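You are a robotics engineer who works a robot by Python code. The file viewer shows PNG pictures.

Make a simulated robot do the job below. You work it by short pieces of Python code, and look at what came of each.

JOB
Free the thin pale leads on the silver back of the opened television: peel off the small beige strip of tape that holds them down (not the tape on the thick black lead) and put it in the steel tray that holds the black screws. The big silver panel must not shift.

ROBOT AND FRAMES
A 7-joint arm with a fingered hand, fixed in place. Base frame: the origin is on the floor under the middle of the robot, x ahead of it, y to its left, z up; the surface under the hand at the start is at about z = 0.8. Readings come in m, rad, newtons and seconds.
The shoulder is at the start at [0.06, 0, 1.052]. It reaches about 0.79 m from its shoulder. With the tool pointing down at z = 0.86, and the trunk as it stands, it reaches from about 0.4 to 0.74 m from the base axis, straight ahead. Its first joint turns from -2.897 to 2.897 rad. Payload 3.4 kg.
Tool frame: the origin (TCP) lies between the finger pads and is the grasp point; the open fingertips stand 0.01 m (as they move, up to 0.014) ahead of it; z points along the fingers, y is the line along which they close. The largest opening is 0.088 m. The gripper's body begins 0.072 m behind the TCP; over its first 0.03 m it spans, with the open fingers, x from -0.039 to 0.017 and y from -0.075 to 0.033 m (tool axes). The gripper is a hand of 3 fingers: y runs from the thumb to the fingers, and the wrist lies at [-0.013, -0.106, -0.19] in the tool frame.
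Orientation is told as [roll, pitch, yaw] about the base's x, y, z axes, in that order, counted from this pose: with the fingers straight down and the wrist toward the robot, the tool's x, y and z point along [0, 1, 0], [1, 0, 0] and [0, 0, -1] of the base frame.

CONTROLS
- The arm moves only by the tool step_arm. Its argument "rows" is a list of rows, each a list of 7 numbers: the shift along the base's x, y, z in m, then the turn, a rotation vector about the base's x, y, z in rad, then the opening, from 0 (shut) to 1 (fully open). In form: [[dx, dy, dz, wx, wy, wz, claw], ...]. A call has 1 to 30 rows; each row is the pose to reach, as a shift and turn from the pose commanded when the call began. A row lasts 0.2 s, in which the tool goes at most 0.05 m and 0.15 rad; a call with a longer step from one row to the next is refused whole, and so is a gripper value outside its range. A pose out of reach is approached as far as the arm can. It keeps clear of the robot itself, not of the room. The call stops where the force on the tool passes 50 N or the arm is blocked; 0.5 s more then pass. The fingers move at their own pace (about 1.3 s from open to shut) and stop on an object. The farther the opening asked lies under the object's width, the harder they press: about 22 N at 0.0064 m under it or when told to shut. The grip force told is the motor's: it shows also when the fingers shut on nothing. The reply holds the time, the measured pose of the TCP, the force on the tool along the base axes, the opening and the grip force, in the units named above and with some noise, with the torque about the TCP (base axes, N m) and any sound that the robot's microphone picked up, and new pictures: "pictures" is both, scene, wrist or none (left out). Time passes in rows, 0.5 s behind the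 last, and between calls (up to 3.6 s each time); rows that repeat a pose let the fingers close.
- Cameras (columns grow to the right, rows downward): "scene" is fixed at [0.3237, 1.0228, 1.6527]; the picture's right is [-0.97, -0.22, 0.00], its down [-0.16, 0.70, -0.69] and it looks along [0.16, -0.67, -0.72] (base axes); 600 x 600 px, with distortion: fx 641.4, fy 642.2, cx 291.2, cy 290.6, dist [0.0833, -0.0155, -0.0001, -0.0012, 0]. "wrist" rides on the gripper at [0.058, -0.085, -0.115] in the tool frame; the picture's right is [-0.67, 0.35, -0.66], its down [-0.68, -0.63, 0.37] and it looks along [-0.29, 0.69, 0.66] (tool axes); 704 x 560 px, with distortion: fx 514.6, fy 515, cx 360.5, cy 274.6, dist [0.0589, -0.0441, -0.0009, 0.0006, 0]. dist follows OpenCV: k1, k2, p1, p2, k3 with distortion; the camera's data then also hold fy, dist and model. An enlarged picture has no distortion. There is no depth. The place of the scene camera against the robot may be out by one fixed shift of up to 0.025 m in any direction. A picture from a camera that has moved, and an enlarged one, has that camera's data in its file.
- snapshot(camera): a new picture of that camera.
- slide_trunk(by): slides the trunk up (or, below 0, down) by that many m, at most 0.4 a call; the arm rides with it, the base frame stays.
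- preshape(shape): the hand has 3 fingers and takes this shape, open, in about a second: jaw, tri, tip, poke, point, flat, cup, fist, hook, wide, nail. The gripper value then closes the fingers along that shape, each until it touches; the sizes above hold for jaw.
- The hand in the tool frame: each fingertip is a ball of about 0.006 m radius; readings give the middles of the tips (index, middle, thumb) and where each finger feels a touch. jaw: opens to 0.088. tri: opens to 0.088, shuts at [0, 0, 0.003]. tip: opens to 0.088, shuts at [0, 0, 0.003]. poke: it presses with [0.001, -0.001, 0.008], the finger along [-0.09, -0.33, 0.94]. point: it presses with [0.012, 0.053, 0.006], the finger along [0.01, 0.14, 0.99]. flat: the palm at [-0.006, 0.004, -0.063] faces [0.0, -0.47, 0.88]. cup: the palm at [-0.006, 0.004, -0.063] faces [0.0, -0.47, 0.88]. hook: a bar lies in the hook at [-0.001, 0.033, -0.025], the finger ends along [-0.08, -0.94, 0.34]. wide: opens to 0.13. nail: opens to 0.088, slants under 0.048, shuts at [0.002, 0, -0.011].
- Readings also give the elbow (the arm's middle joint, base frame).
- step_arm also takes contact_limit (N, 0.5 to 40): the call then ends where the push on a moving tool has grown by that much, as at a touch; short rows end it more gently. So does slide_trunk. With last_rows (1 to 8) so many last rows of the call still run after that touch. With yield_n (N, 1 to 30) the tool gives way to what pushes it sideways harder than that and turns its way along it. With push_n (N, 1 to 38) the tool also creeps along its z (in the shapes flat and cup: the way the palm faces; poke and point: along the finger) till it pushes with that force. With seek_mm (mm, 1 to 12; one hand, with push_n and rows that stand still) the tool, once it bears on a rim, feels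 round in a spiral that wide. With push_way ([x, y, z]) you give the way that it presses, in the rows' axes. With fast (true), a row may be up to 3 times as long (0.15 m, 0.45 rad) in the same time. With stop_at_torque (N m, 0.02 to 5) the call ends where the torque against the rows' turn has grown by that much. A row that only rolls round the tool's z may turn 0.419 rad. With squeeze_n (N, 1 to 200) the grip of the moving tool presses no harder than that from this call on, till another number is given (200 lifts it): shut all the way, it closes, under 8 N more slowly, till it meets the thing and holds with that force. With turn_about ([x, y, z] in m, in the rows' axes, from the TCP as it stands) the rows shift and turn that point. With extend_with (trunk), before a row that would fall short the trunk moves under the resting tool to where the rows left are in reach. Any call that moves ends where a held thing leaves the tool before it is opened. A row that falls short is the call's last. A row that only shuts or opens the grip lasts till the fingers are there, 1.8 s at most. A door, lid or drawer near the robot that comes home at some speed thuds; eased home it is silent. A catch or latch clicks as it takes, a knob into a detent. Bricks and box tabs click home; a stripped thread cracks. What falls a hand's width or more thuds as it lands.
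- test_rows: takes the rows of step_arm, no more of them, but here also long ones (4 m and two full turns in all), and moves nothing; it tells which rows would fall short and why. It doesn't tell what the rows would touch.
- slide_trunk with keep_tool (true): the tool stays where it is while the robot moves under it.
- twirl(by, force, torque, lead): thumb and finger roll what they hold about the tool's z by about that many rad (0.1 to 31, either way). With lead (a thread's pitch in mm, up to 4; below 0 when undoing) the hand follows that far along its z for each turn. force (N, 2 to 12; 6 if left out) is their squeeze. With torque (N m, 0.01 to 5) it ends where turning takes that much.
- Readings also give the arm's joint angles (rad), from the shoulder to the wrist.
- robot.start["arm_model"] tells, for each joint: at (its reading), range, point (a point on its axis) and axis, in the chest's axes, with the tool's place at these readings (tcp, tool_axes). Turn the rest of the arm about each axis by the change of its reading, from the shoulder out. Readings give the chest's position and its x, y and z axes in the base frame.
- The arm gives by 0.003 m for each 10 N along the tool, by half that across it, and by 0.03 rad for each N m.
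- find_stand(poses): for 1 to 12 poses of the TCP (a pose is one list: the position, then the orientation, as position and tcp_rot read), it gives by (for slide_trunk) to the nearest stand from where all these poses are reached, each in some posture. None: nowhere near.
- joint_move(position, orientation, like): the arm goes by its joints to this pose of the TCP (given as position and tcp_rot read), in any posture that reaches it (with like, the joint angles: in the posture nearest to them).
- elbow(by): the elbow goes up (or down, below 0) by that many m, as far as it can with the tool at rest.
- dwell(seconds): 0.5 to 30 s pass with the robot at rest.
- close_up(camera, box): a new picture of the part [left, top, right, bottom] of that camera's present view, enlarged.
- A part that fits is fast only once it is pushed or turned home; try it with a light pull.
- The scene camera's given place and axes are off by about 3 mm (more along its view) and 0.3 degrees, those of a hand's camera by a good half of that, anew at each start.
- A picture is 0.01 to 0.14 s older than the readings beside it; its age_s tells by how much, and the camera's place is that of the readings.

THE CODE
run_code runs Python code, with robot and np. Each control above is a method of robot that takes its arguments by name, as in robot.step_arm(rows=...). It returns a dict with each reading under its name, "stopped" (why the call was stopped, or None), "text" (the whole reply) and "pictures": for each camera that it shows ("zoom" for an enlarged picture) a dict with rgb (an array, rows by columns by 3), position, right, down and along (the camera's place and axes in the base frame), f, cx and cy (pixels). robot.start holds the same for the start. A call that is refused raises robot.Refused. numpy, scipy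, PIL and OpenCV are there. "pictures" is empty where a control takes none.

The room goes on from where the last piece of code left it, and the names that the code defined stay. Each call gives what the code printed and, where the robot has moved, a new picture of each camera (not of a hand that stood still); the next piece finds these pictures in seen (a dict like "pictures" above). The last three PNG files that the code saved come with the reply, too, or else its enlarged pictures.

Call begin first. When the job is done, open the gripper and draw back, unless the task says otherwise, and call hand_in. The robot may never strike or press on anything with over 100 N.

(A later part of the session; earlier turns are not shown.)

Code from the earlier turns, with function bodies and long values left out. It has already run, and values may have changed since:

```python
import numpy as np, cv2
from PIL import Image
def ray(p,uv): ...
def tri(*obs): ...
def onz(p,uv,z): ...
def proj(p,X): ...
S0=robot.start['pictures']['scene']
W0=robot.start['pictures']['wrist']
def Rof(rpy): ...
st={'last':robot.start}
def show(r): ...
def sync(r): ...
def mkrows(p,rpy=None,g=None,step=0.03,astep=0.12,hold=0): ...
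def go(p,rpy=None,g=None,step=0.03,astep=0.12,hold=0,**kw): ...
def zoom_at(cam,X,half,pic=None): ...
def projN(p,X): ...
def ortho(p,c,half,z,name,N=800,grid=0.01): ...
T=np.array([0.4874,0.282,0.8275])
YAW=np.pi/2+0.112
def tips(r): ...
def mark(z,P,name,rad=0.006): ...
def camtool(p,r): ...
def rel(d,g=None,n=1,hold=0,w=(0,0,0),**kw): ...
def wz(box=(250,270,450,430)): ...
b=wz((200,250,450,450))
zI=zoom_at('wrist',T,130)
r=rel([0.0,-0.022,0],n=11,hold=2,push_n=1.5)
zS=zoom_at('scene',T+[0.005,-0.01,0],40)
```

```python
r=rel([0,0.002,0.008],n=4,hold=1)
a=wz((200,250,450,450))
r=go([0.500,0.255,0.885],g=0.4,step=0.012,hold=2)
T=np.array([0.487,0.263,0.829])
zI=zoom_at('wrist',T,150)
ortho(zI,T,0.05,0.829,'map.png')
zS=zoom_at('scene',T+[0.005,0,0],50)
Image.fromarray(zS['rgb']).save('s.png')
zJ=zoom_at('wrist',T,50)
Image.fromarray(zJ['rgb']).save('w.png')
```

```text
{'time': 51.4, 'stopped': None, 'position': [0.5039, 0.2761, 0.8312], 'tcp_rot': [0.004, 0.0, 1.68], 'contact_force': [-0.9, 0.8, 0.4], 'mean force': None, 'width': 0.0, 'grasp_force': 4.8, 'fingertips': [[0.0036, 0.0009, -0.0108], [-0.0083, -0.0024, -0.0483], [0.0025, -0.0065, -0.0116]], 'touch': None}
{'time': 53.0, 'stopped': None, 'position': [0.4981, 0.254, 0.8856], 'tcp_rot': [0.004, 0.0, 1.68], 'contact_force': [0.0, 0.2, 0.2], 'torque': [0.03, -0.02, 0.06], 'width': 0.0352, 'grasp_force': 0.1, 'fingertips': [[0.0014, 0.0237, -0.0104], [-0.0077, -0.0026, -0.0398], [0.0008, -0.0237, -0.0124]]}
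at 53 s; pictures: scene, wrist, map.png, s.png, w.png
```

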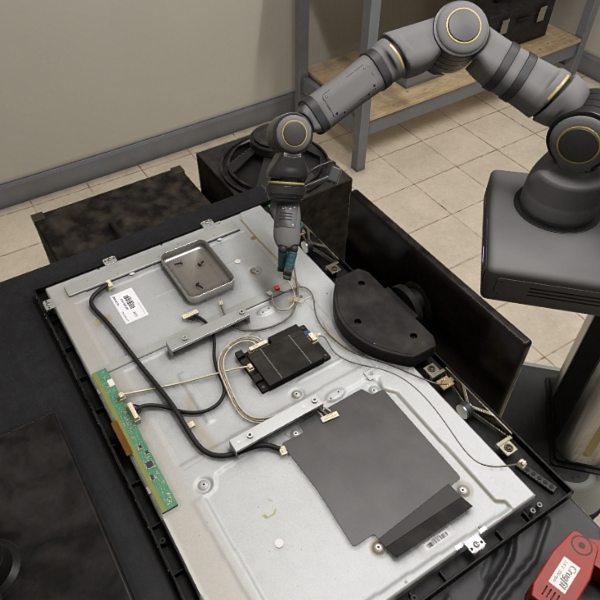

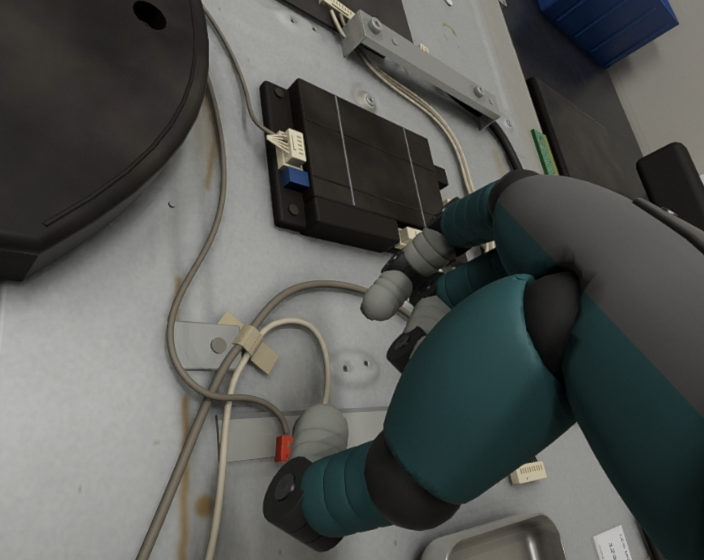

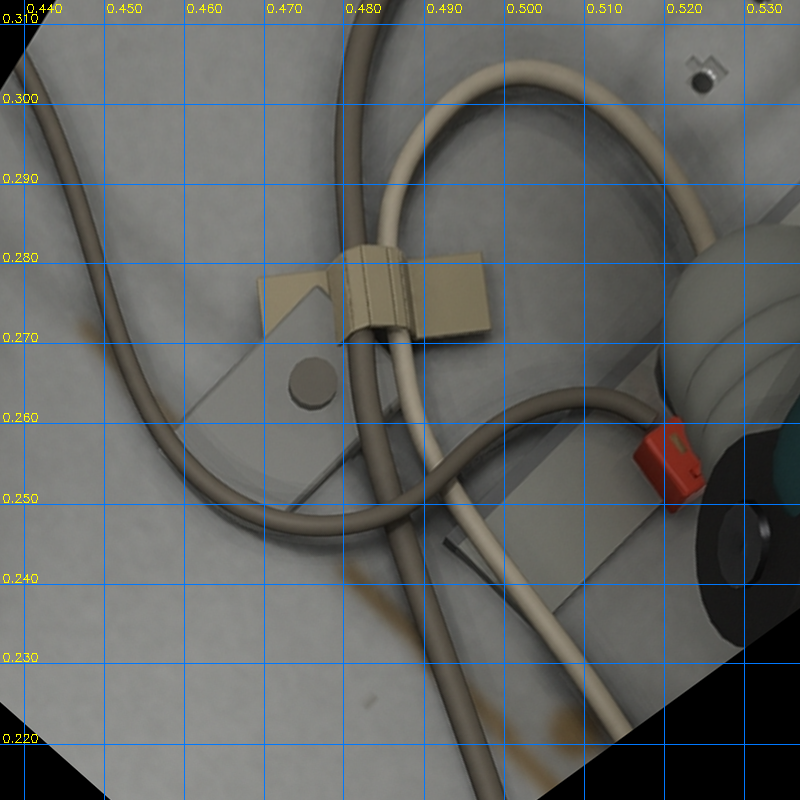

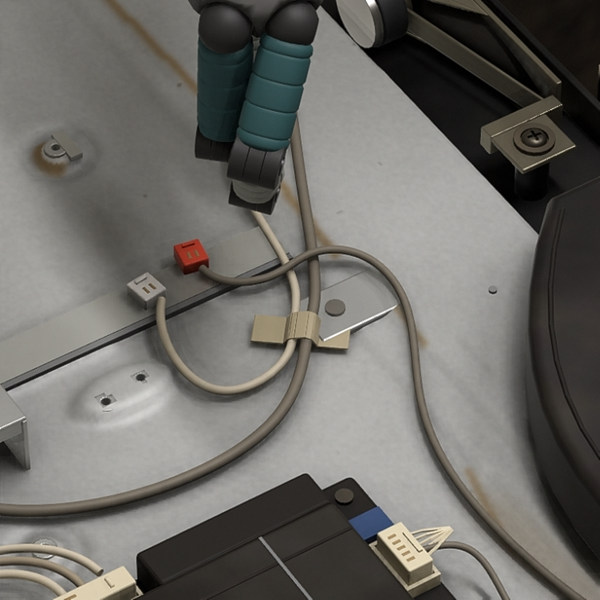

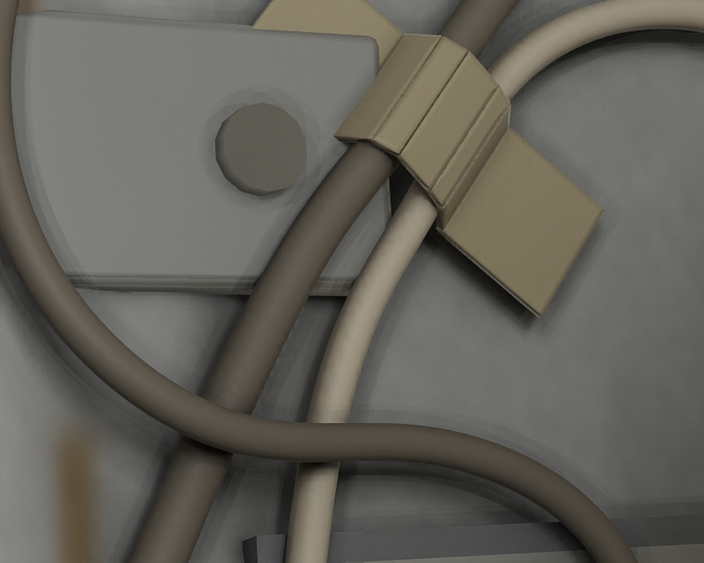

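```python
CT=np.array([0.0571,-0.0851,-0.1164])
CR=np.array([[-0.6712,-0.6848,-0.284],[0.3485,-0.6295,0.6945],[-0.6545,0.367,0.661]])
def toolpic(p):
    q=dict(p);q['position']=CT;q['right'],q['down'],q['along']=CR.T;return q
r=go([0.4958,0.2765,0.85],[0,0,YAW],g=0.13,step=0.012,hold=3)
r=go([0.4958,0.2765,0.833],step=0.004,hold=2,contact_limit=2.5)
zK=wz()
tp=toolpic(zK)
ft=np.array(r['fingertips'])
mark(tp,ft[[0,2]],'m.png')
print(zK['position'])
ortho(tp,[0.005,0],0.025,-0.1164+(zK['position'][2]-0.8293),'toolmap.png',N=700,grid=0.005)
```

```text
{'time': 54.8, 'stopped': None, 'position': [0.4929, 0.2775, 0.8515], 'tcp_rot': [0.004, 0.0, 1.68], 'contact_force': [0.2, 0.3, -0.1], 'torque': [0.03, 0.01, -0.01], 'width': 0.0123, 'grasp_force': 0.0, 'fingertips': [[0.0018, 0.0115, -0.0113], [-0.007, -0.0026, -0.0407], [0.0018, -0.0121, -0.0118]]}
{'time': 56.4, 'stopped': None, 'position': [0.4946, 0.2764, 0.8346], 'tcp_rot': [0.004, 0.0, 1.68], 'contact_force': [-0.4, 0.5, 0.2], 'torque': [-0.02, 0.03, -0.03], 'width': 0.0126, 'grasp_force': 0.0, 'fingertips': [[0.0022, 0.0123, -0.0105], [-0.007, -0.0026, -0.0407], [0.0018, -0.0121, -0.0118]]}
[0.4464 0.185  0.9503]
at 56 s; pictures: scene, wrist, m.png, toolmap.png
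```

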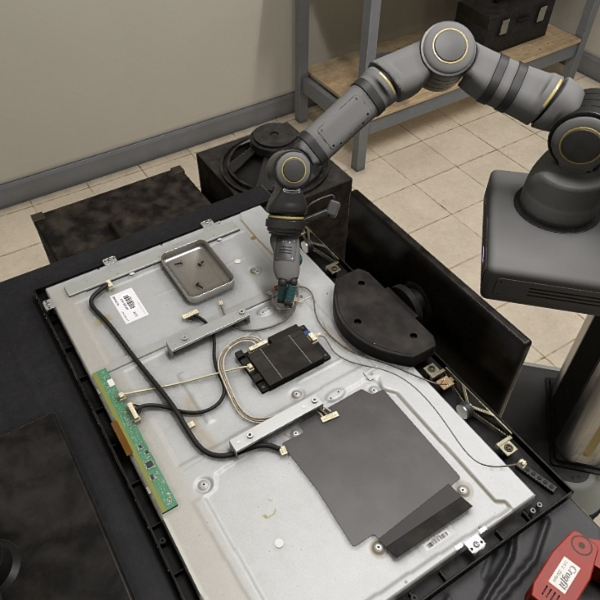

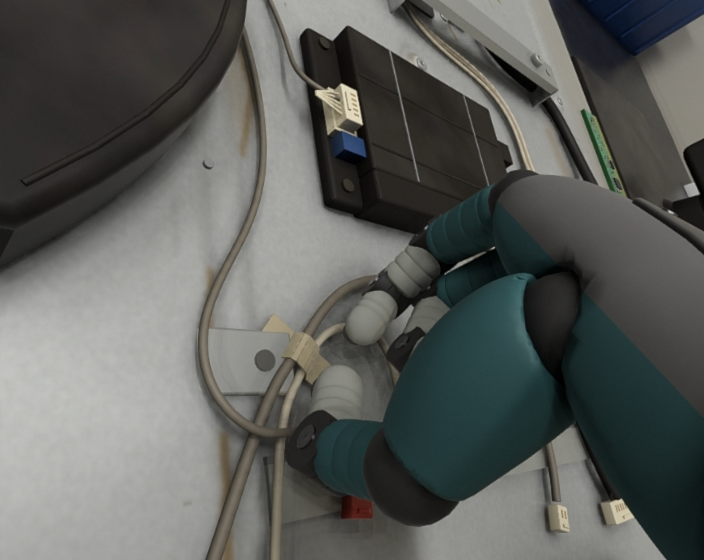

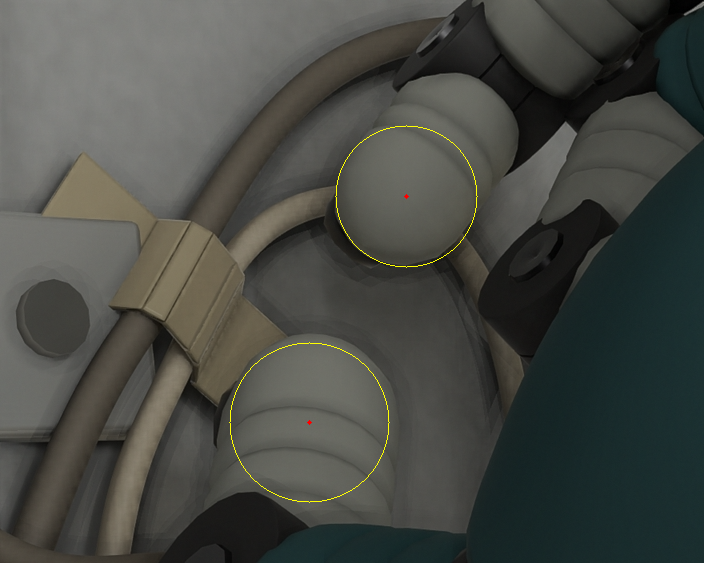

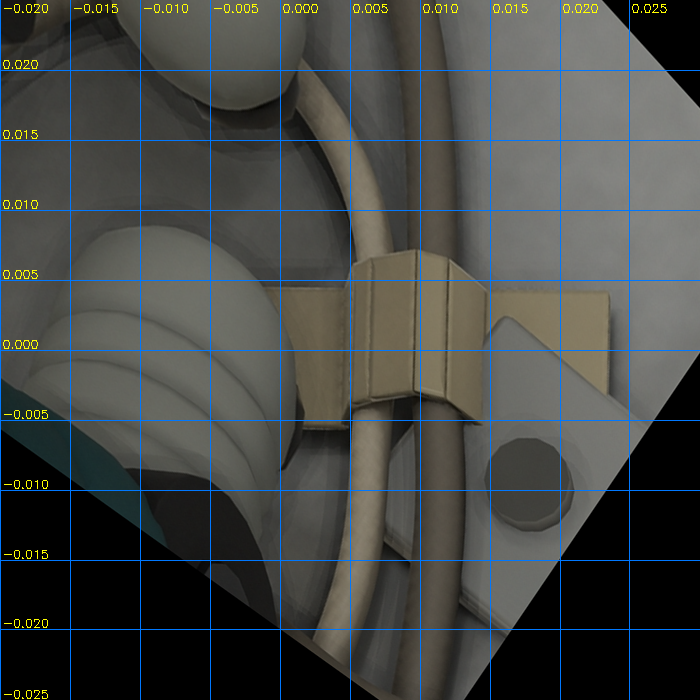

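```python
r=rel([0.003,0,-0.005],n=3,hold=1,contact_limit=2.5)
r=rel([0,0,0],n=10,push_n=3.5)
print(r['text'])
zK=wz()
tp=toolpic(zK)
ft=np.array(r['fingertips'])
mark(tp,ft[[0,2]],'m.png')
print(zK['position'])
ortho(tp,[0.005,0],0.025,-0.1164+(zK['position'][2]-0.8293),'toolmap.png',N=700,grid=0.005)
```

```text
{'time': 57.5, 'stopped': None, 'position': [0.4971, 0.277, 0.8296], 'tcp_rot': [0.004, 0.0, 1.68], 'contact_force': [0.2, -0.3, 0.1], 'mean force': None, 'width': 0.0126, 'grasp_force': 0.0, 'fingertips': [[0.0022, 0.0123, -0.0105], [-0.007, -0.0026, -0.0407], [0.0018, -0.0121, -0.0118]], 'touch': None}
{'time': 59.7, 'stopped': None, 'position': [0.4982, 0.276, 0.8252], 'tcp_rot': [0.004, -0.002, 1.68], 'contact_force': [-0.8, 0.4, 4.5], 'mean force': [0.23, -0.16, 2.54], 'width': 0.0108, 'grasp_force': 0.1, 'fingertips': [[0.002, 0.0114, -0.0103], [-0.007, -0.0026, -0.0407], [0.0022, -0.0121, -0.0111]], 'touch': [[0.0047, 0.0085, -0.0039], None, None]}
time: 59.7
position: [0.4982, 0.276, 0.8252]
tcp_rot: [0.004, -0.002, 1.68]
contact_force: [-0.8, 0.4, 4.5]
mean force: [0.23, -0.16, 2.54]
torque: [0.03, 0.03, 0.0]
width: 0.0108
grasp_force: 0.1
shape: nail
fingertips: [[0.002, 0.0114, -0.0103], [-0.007, -0.0026, -0.0407], [0.0022, -0.0121, -0.0111]]
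touch: [[0.0047, 0.0085, -0.0039], -, -]
joint angles: [0.213, 1.192, 0.956, 1.311, -0.311, 0.791, -1.239]
elbow: [0.311, -0.0242, 1.1287]
joints allow a turn about the tool's z of: [3.142, -0.698]
trunk travel left (down, up): [-0.525, 0.065]
chest position: [-0.0003, 0.001, 1.0525]
chest axes: [[1.0, 0.0, 0.0003], [0.0, 1.0, -0.0005], [-0.0003, 0.0005, 1.0]]
[0.4494 0.1858 0.9423]
at 60 s; pictures: scene, wrist, m.png, toolmap.png
```

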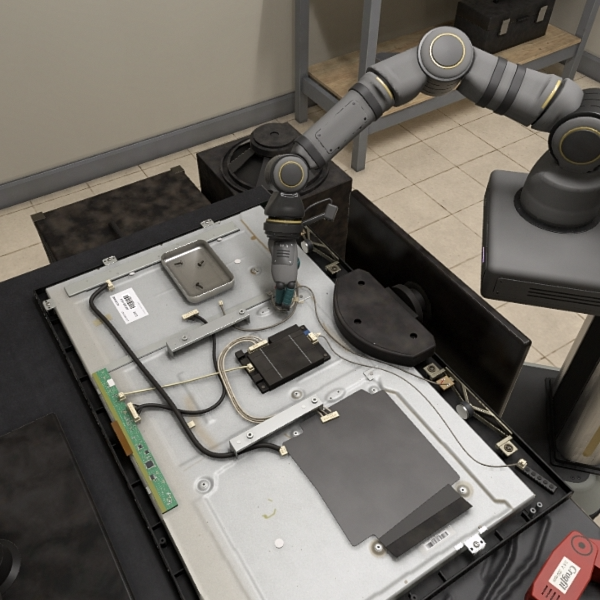

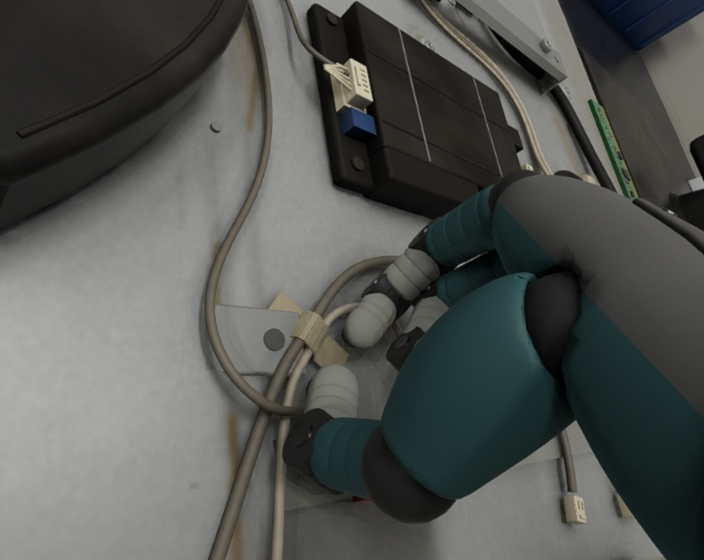

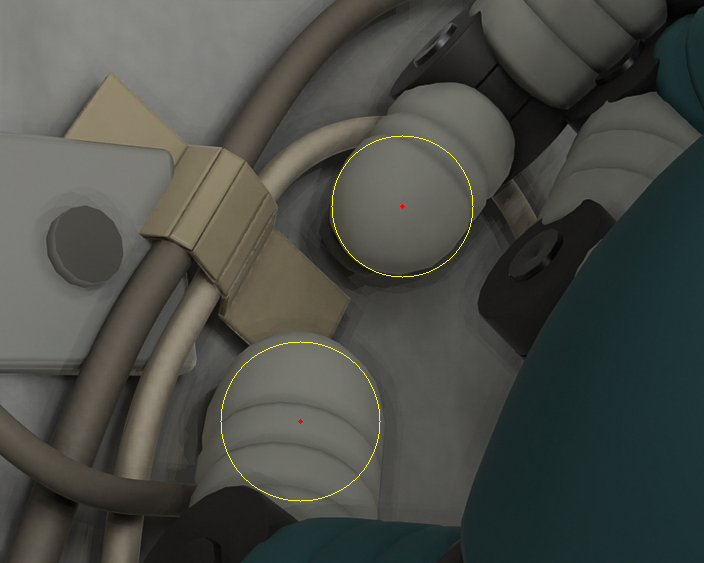

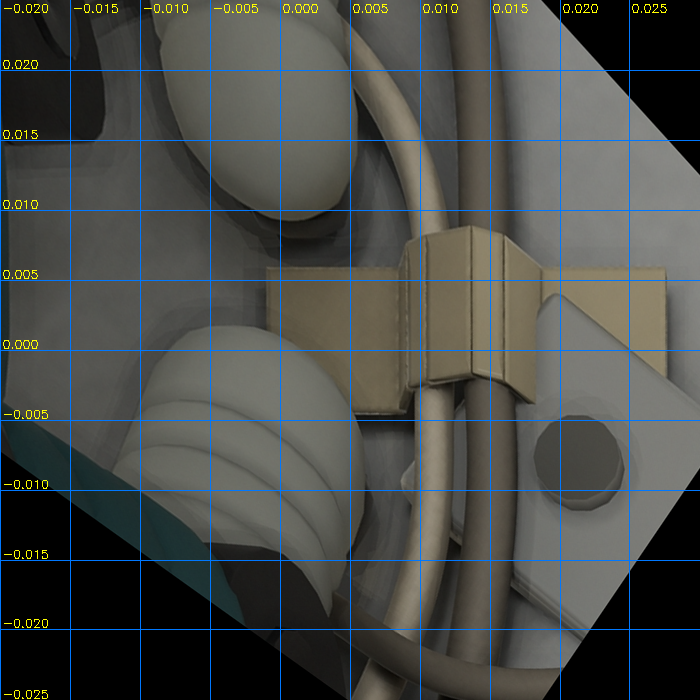

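```python
ax=np.array([np.cos(0.11),np.sin(0.11),0])
for i in range(4):
    r=rel([-0.0003,0,0],w=ax*0.035,n=2,hold=4,push_n=3.5,turn_about=[-0.003,0.008,0.004])
    if r.get('touch') and r['touch'][2] is not None: break
zK=wz()
```

```text
{'time': 61.5, 'stopped': None, 'position': [0.4982, 0.276, 0.8252], 'tcp_rot': [0.001, -0.038, 1.675], 'contact_force': [-0.1, 0.0, 4.3], 'mean force': [0.53, -0.69, 3.12], 'width': 0.0119, 'grasp_force': 0.0, 'fingertips': [[0.0018, 0.0126, -0.0104], [-0.007, -0.0026, -0.0407], [0.0022, -0.0121, -0.0111]], 'touch': [[0.0047, 0.0086, -0.0041], None, [0.0021, -0.0128, -0.0044]]}
at 61 s; pictures: scene, wrist, 133_zoom.png
```

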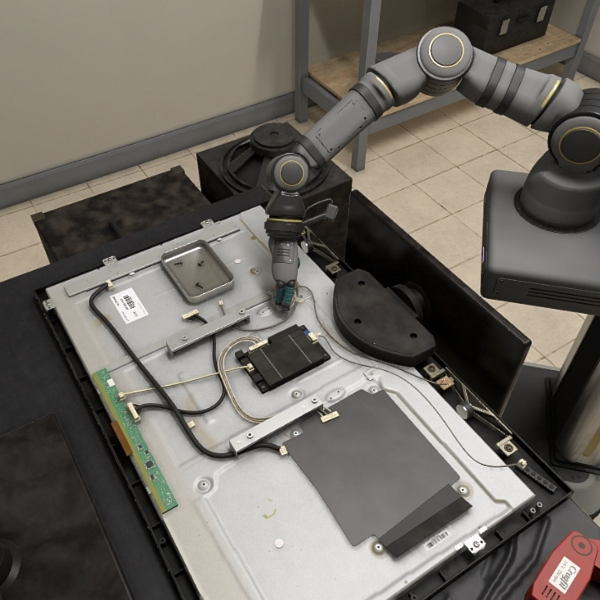

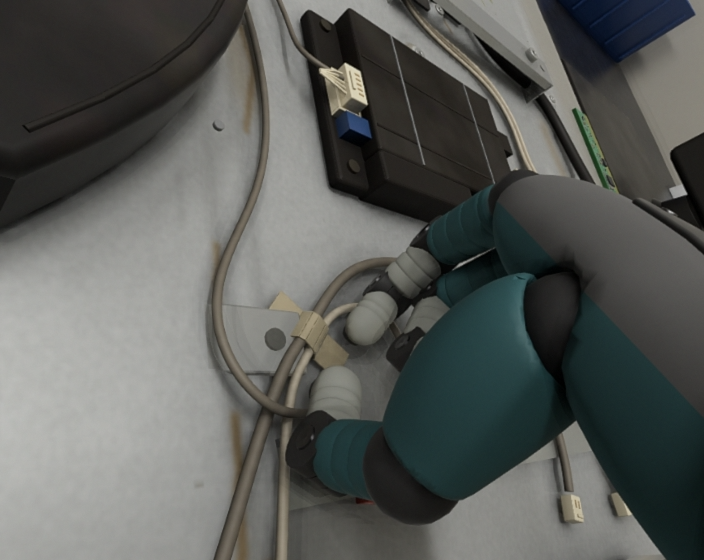

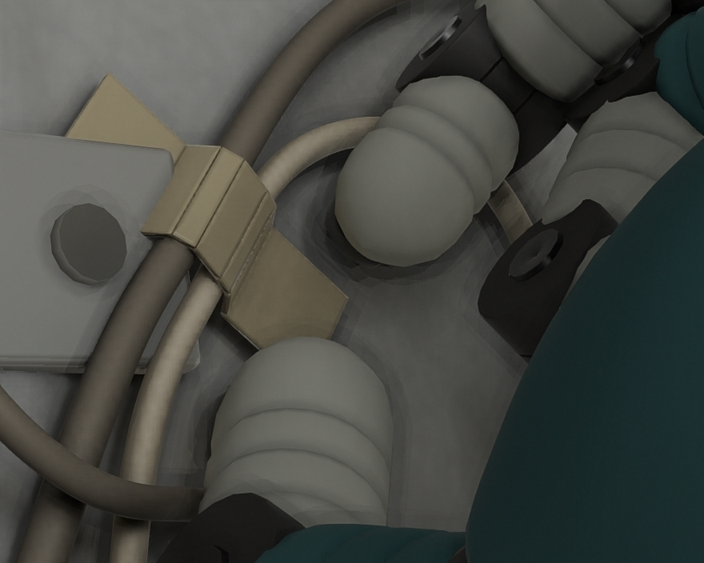

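```python
r=rel([0,0,0],g=0.0,n=6,push_n=3.5,squeeze_n=5)
print(r['text'])
zK=wz()
zS=zoom_at('scene',np.array([0.492,0.275,0.83]),35)
```

```text
{'time': 63.1, 'stopped': None, 'position': [0.4975, 0.2779, 0.8237], 'tcp_rot': [0.003, -0.038, 1.677], 'contact_force': [0.3, 4.4, 3.7], 'mean force': [0.56, 2.85, 2.59], 'width': 0.003, 'grasp_force': 5.3, 'fingertips': [[0.0026, 0.0061, -0.0111], [-0.0063, -0.0036, -0.0464], [0.0029, -0.0064, -0.0134]], 'touch': [[0.0026, 0.0045, -0.0057], None, None]}
time: 63.1
position: [0.4975, 0.2779, 0.8237]
tcp_rot: [0.003, -0.038, 1.677]
contact_force: [0.3, 4.4, 3.7]
mean force: [0.56, 2.85, 2.59]
torque: [-0.02, 0.01, -0.02]
width: 0.003
grasp_force: 5.3
shape: nail
fingertips: [[0.0026, 0.0061, -0.0111], [-0.0063, -0.0036, -0.0464], [0.0029, -0.0064, -0.0134]]
touch: [[0.0026, 0.0045, -0.0057], -, -]
joint angles: [0.239, 1.211, 0.976, 1.325, -0.298, 0.773, -1.267]
elbow: [0.3091, -0.0313, 1.1269]
joints allow a turn about the tool's z of: [3.316, -0.698]
trunk travel left (down, up): [-0.525, 0.065]
chest position: [-0.0001, 0.0015, 1.0526]
chest axes: [[1.0, 0.0001, 0.0001], [-0.0001, 1.0, -0.0011], [-0.0001, 0.0011, 1.0]]
at 63 s; pictures: scene, wrist, 136_zoom.png, 138_zoom.png
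```

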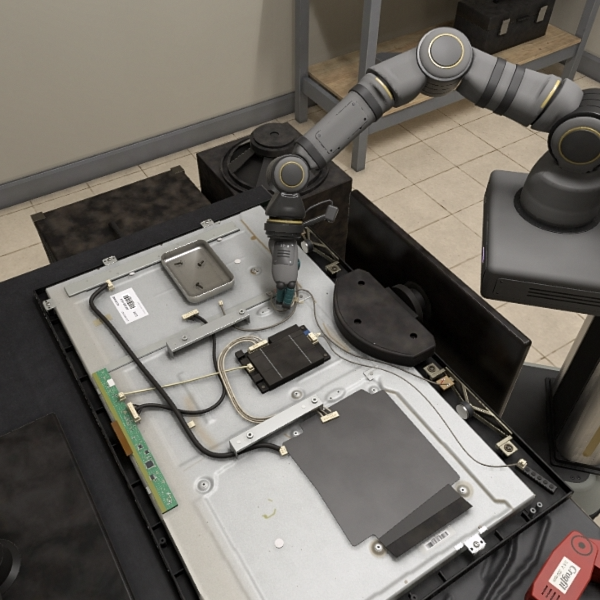

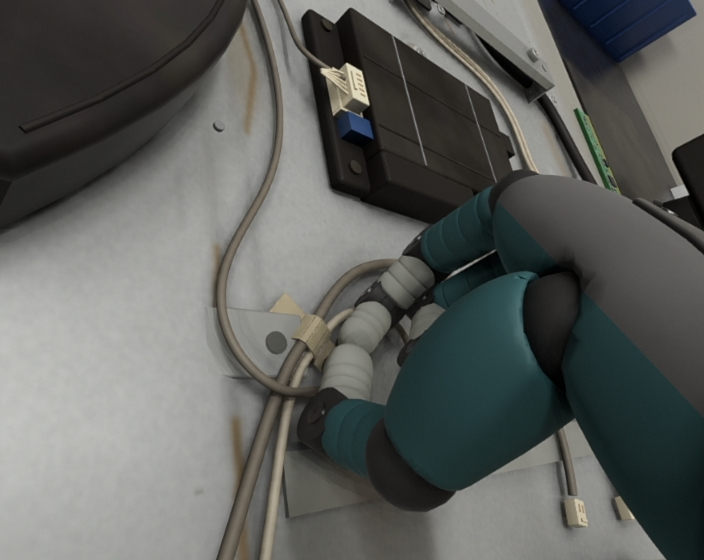

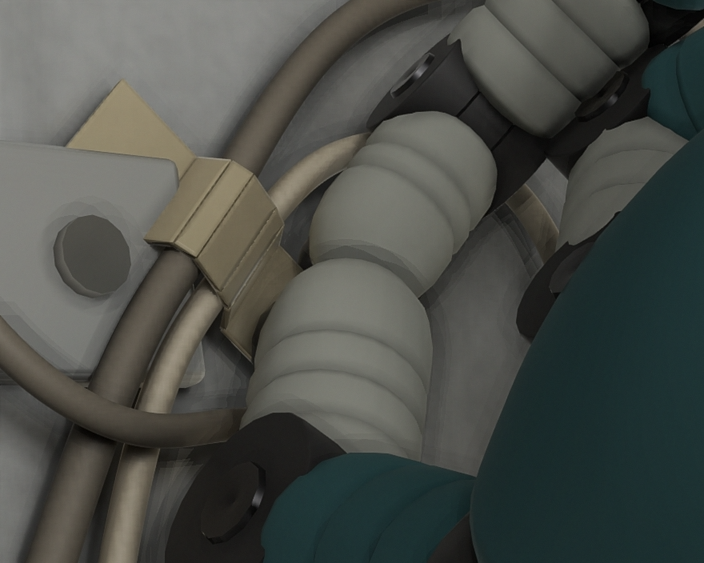

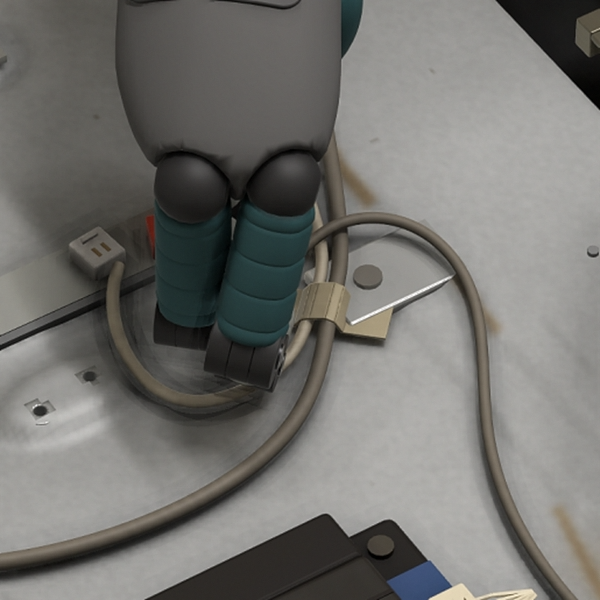

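```python
r=rel([0,0,0],g=0.0,n=6,push_n=1.5,squeeze_n=5)
zK=wz()
r=show(robot.dwell(seconds=1));print(r['text'])
```

```text
{'time': 64.5, 'stopped': None, 'position': [0.4976, 0.2782, 0.8239], 'tcp_rot': [0.003, -0.038, 1.677], 'contact_force': [-1.1, 2.9, 1.5], 'mean force': [-0.64, 3.25, 2.12], 'width': 0.0024, 'grasp_force': 4.9, 'fingertips': [[0.0026, 0.0061, -0.0111], [-0.0065, -0.0018, -0.0483], [0.0037, -0.0051, -0.0125]], 'touch': [[0.0028, 0.0026, -0.0059], None, None]}
{'time': 65.5, 'stopped': None, 'position': [0.4976, 0.2782, 0.8239], 'tcp_rot': [0.003, -0.038, 1.677], 'contact_force': [-0.9, 2.5, 1.8], 'torque': [-0.06, 0.01, 0.01], 'width': 0.0024, 'grasp_force': 4.8, 'fingertips': [[0.0026, 0.0061, -0.0111], [-0.0065, -0.0018, -0.0483], [0.0037, -0.0051, -0.0125]]}
time: 65.5
position: [0.4976, 0.2782, 0.8239]
tcp_rot: [0.003, -0.038, 1.677]
contact_force: [-0.9, 2.5, 1.8]
mean force: [-0.72, 2.75, 1.25]
torque: [-0.06, 0.01, 0.01]
width: 0.0024
grasp_force: 4.8
shape: nail
fingertips: [[0.0026, 0.0061, -0.0111], [-0.0065, -0.0018, -0.0483], [0.0037, -0.0051, -0.0125]]
touch: [[0.0032, 0.0021, -0.0062], -, -]
joint angles: [0.236, 1.211, 0.976, 1.323, -0.298, 0.775, -1.265]
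elbow: [0.3105, -0.0314, 1.1256]
trunk travel left (down, up): [-0.525, 0.065]
chest position: [-0.0001, 0.0015, 1.0525]
chest axes: [[1.0, 0.0, 0.0001], [0.0, 1.0, -0.001], [-0.0001, 0.001, 1.0]]
at 66 s; pictures: scene, wrist, 141_zoom.png
```

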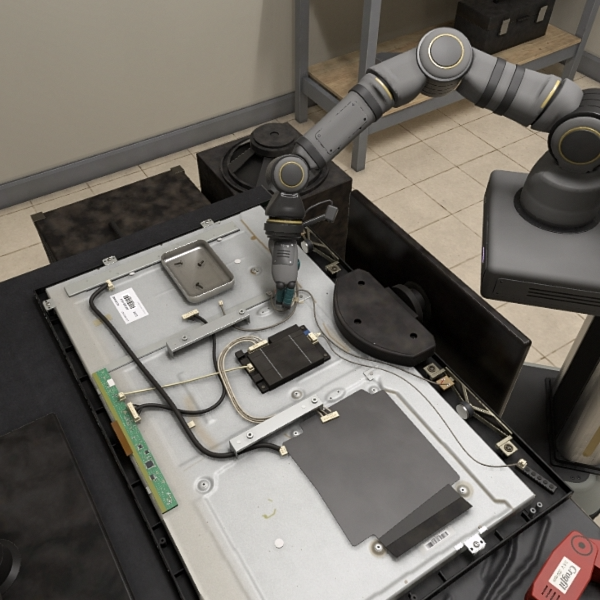

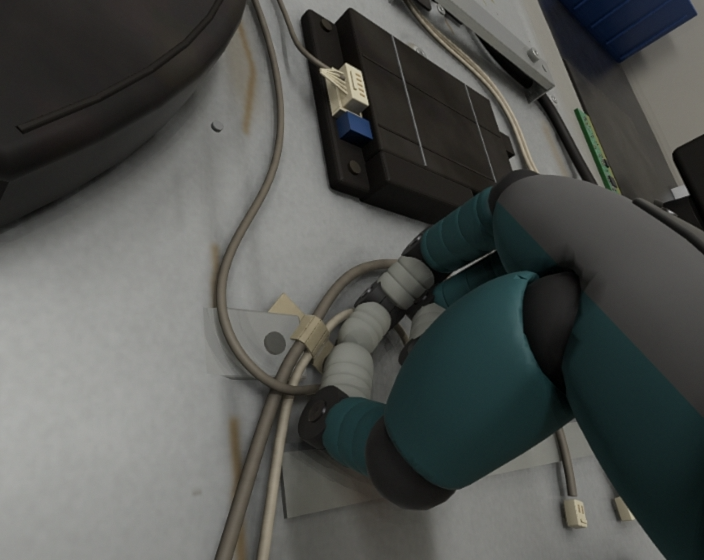

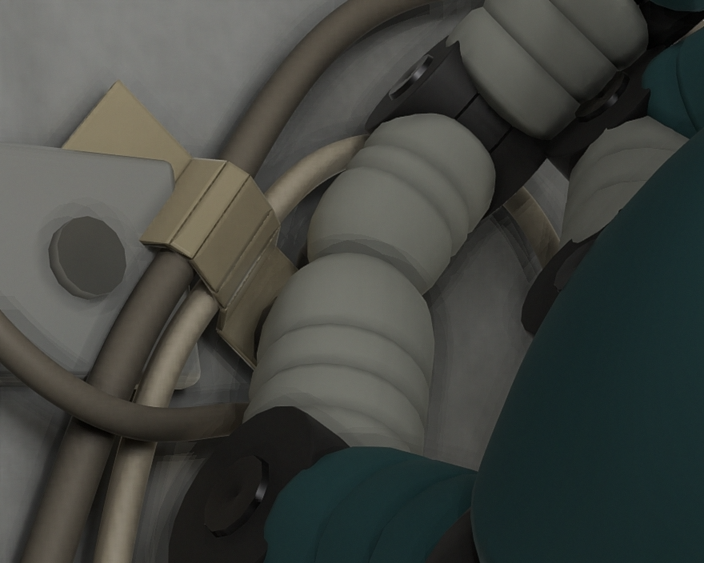

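```python
ims=[]
for i in range(4):
    r=rel([0,0,0.0012],n=1,hold=3)
    ims.append(wz((270,280,400,400))['rgb'])
def sheet(ims,name,cols=2,s=0.7):
    ims=[cv2.resize(i,None,fx=s,fy=s,interpolation=cv2.INTER_AREA) for i in ims]
    h=max(i.shape[0] for i in ims);w=max(i.shape[1] for i in ims)
    rows=(len(ims)+cols-1)//cols
    out=np.zeros((rows*h,cols*w,3),np.uint8)
    for k,i in enumerate(ims): out[k//cols*h:k//cols*h+i.shape[0],k%cols*w:k%cols*w+i.shape[1]]=i
    Image.fromarray(out).save(name)
sheet(ims,'sheet.png')
```

```text
{'time': 66.7, 'stopped': None, 'position': [0.498, 0.2759, 0.8251], 'tcp_rot': [0.001, -0.037, 1.678], 'contact_force': [-0.2, -0.1, 0.7], 'mean force': [0.15, 0.23, 0.55], 'width': 0.0001, 'grasp_force': 5.6, 'fingertips': [[0.004, 0.0029, -0.0101], [-0.0065, -0.0018, -0.0483], [0.0027, -0.0067, -0.013]], 'touch': None}
{'time': 67.6, 'stopped': None, 'position': [0.4985, 0.2764, 0.8258], 'tcp_rot': [0.001, -0.037, 1.678], 'contact_force': [-0.2, 0.4, 0.0], 'mean force': [0.06, 0.01, -0.16], 'width': 0.0001, 'grasp_force': 4.9, 'fingertips': [[0.0039, 0.0043, -0.0099], [-0.0065, -0.0018, -0.0483], [0.0025, -0.0042, -0.0118]], 'touch': None}
{'time': 68.5, 'stopped': None, 'position': [0.497, 0.2767, 0.8269], 'tcp_rot': [0.001, -0.037, 1.678], 'contact_force': [-1.3, 1.1, -0.4], 'mean force': [0.14, -0.32, 0.24], 'width': 0.0001, 'grasp_force': 4.9, 'fingertips': [[0.0039, 0.0043, -0.0099], [-0.0065, -0.0018, -0.0483], [0.0025, -0.0042, -0.0118]], 'touch': None}
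{'time': 69.4, 'stopped': None, 'position': [0.4982, 0.2781, 0.8281], 'tcp_rot': [0.001, -0.037, 1.678], 'contact_force': [-0.3, 0.0, 0.0], 'mean force': [0.03, 0.18, 0.41], 'width': 0.0001, 'grasp_force': 4.8, 'fingertips': [[0.0039, 0.0043, -0.0099], [-0.0065, -0.0018, -0.0483], [0.0025, -0.0042, -0.0118]], 'touch': None}
at 69 s; pictures: scene, wrist, sheet.png
```

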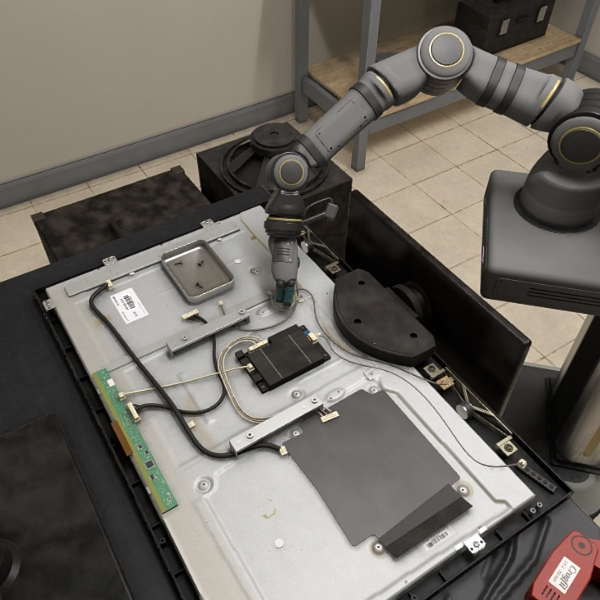

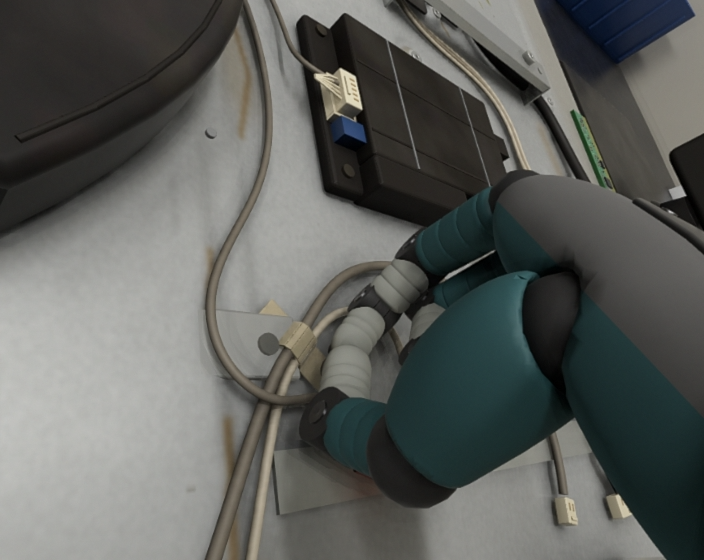

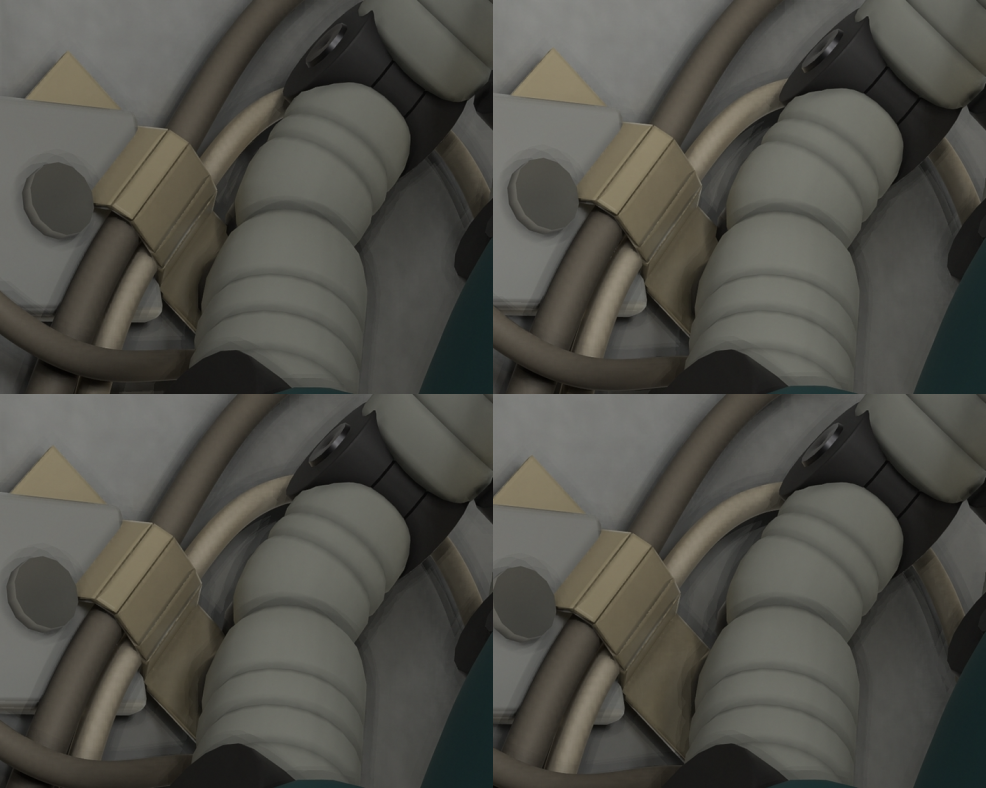

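```python
r=rel([0,0,0.012],n=3)
r=go([0.495,0.27,0.91],[0,0,YAW],g=0.22,step=0.02,hold=1)
T=np.array([0.484,0.272,0.829])
WB=robot.snapshot(camera='wrist')['pictures']['wrist']
zB2=zoom_at('wrist',T,50,WB)
r=go([0.484,0.272,0.91],[0,0,0.11],hold=2)
WA=robot.snapshot(camera='wrist')['pictures']['wrist']
zA2=zoom_at('wrist',T,50,WA)
ortho(zoom_at('wrist',T,140,WA),T,0.05,0.829,'map.png')
Image.fromarray(zA2['rgb']).save('a.png');Image.fromarray(zB2['rgb']).save('b.png')
for n,a,b in [('screw1',(361,283),(294,376)),('screw2',(358,320),(199,305)),('screw3',(413,334),(93,402))]:
    print(n,tri((S0,a),(W0,b)))
```

```text
{'time': 70.6, 'stopped': None, 'position': [0.4985, 0.2767, 0.8398], 'tcp_rot': [0.001, -0.037, 1.678], 'contact_force': [0.2, -1.0, 0.0], 'mean force': None, 'width': 0.0001, 'grasp_force': 5.7, 'fingertips': [[0.0039, 0.0043, -0.0099], [-0.0065, -0.0018, -0.0483], [0.0025, -0.0042, -0.0118]], 'touch': None}
{'time': 72.0, 'stopped': None, 'position': [0.4947, 0.2699, 0.9095], 'tcp_rot': [-0.005, 0.003, 1.686], 'contact_force': [-0.2, -0.4, -0.1], 'torque': [0.01, 0.01, -0.01], 'width': 0.0191, 'grasp_force': 0.0, 'fingertips': [[0.0024, 0.0145, -0.0105], [-0.0067, -0.0029, -0.0406], [0.0022, -0.0163, -0.0108]]}
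{'time': 75.3, 'stopped': None, 'position': [0.4836, 0.2727, 0.911], 'tcp_rot': [-0.002, -0.004, 0.111], 'contact_force': [-0.1, -0.2, -0.6], 'torque': [-0.02, 0.0, 0.01], 'width': 0.0191, 'grasp_force': 0.2, 'fingertips': [[0.0024, 0.0145, -0.0105], [-0.0067, -0.0029, -0.0406], [0.0022, -0.0163, -0.0108]]}
screw1 (array([0.3801, 0.2364, 0.8574]), [np.float64(0.0015206490232401112), np.float64(0.0015206490232401346)])
screw2 (array([0.3713, 0.3241, 0.8595]), [np.float64(0.0020929173538385536), np.float64(0.002092917353838581)])
screw3 (array([0.281 , 0.3341, 0.8608]), [np.float64(0.0017920579572474774), np.float64(0.0017920579572475363)])
at 75 s; pictures: scene, wrist, map.png, a.png, b.png
```

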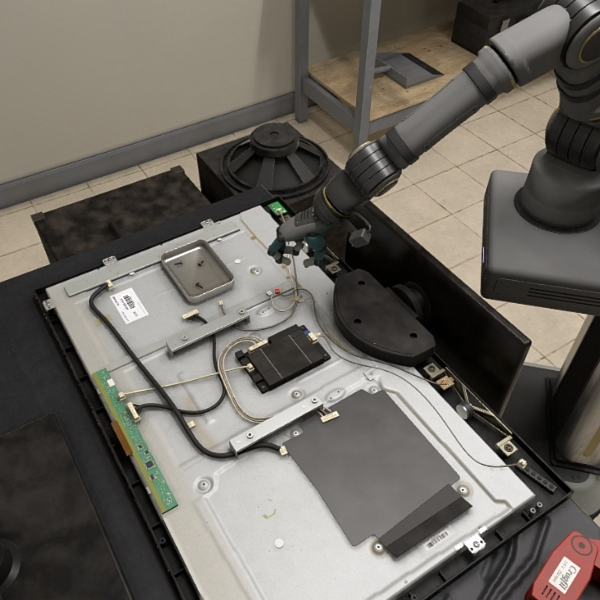

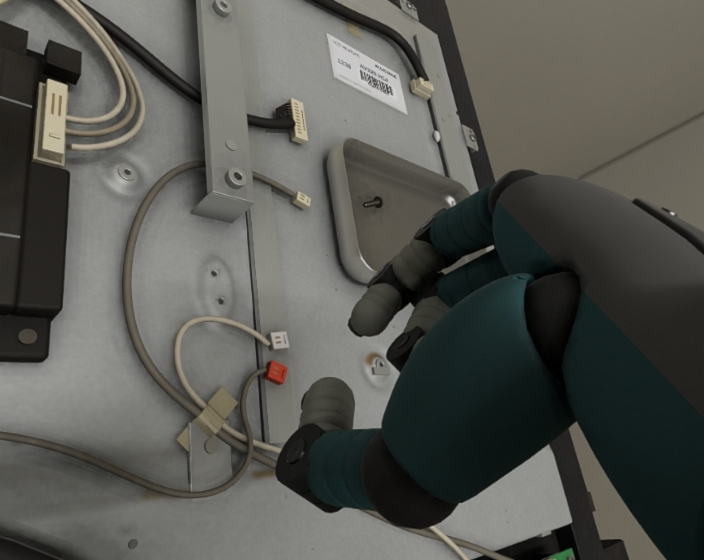

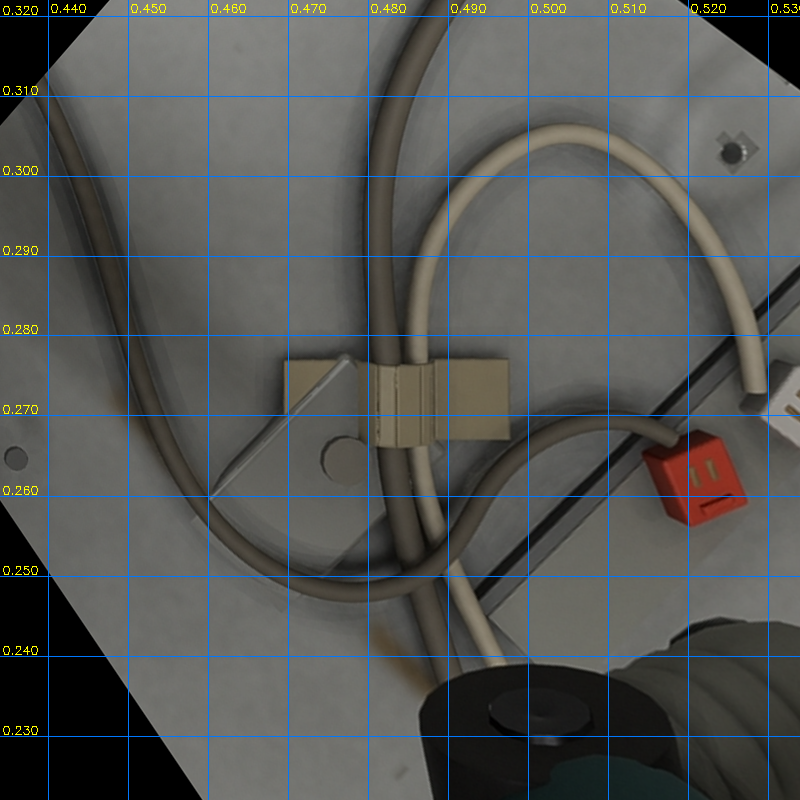

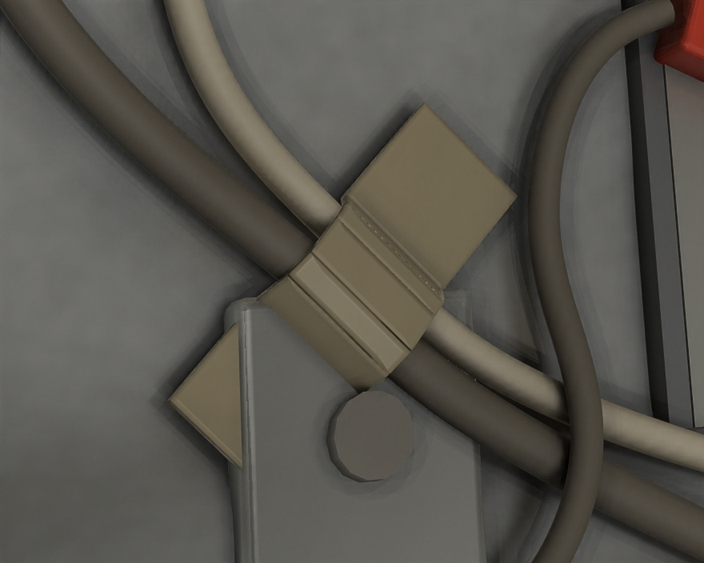

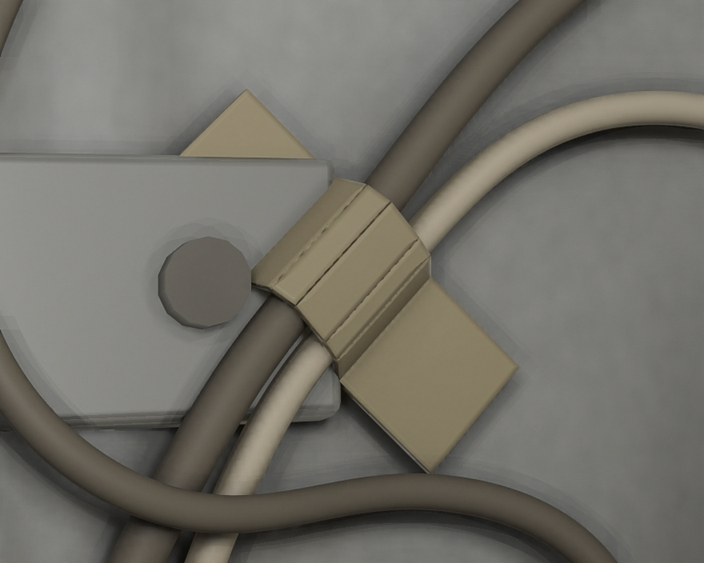

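```python
r=go([0.4835,0.2705,0.86],[0,0,0.0],g=0.17,step=0.015,hold=2)
r=go([0.4835,0.2705,0.835],step=0.005,hold=2,contact_limit=2.5)
def toolview(r,ztop=0.8293,name='toolmap.png'):
    z=wz();tp=toolpic(z);ft=np.array(r['fingertips'])
    mark(tp,ft[[0,2]],'m.png')
    print('cam',z['position'])
    ortho(tp,[0.002,0],0.025,-0.1164+(z['position'][2]-ztop),name,N=700,grid=0.005)
    return z
z=toolview(r)
```

```text
{'time': 76.7, 'stopped': None, 'position': [0.4816, 0.2705, 0.86], 'tcp_rot': [-0.003, -0.002, 0.004], 'contact_force': [0.3, 1.3, -0.1], 'torque': [0.01, 0.02, -0.03], 'width': 0.0154, 'grasp_force': 0.2, 'fingertips': [[0.0027, 0.014, -0.01], [-0.0069, -0.0038, -0.0408], [0.0022, -0.0137, -0.0112]]}
{'time': 78.4, 'stopped': None, 'position': [0.4816, 0.271, 0.8355], 'tcp_rot': [-0.005, -0.002, 0.005], 'contact_force': [-0.4, -0.1, 0.2], 'torque': [0.01, -0.01, 0.02], 'width': 0.0154, 'grasp_force': 0.0, 'fingertips': [[0.0027, 0.014, -0.01], [-0.0069, -0.0038, -0.0408], [0.0022, -0.0137, -0.0112]]}
cam [0.3969 0.3292 0.9506]
at 78 s; pictures: scene, wrist, m.png, toolmap.png
```

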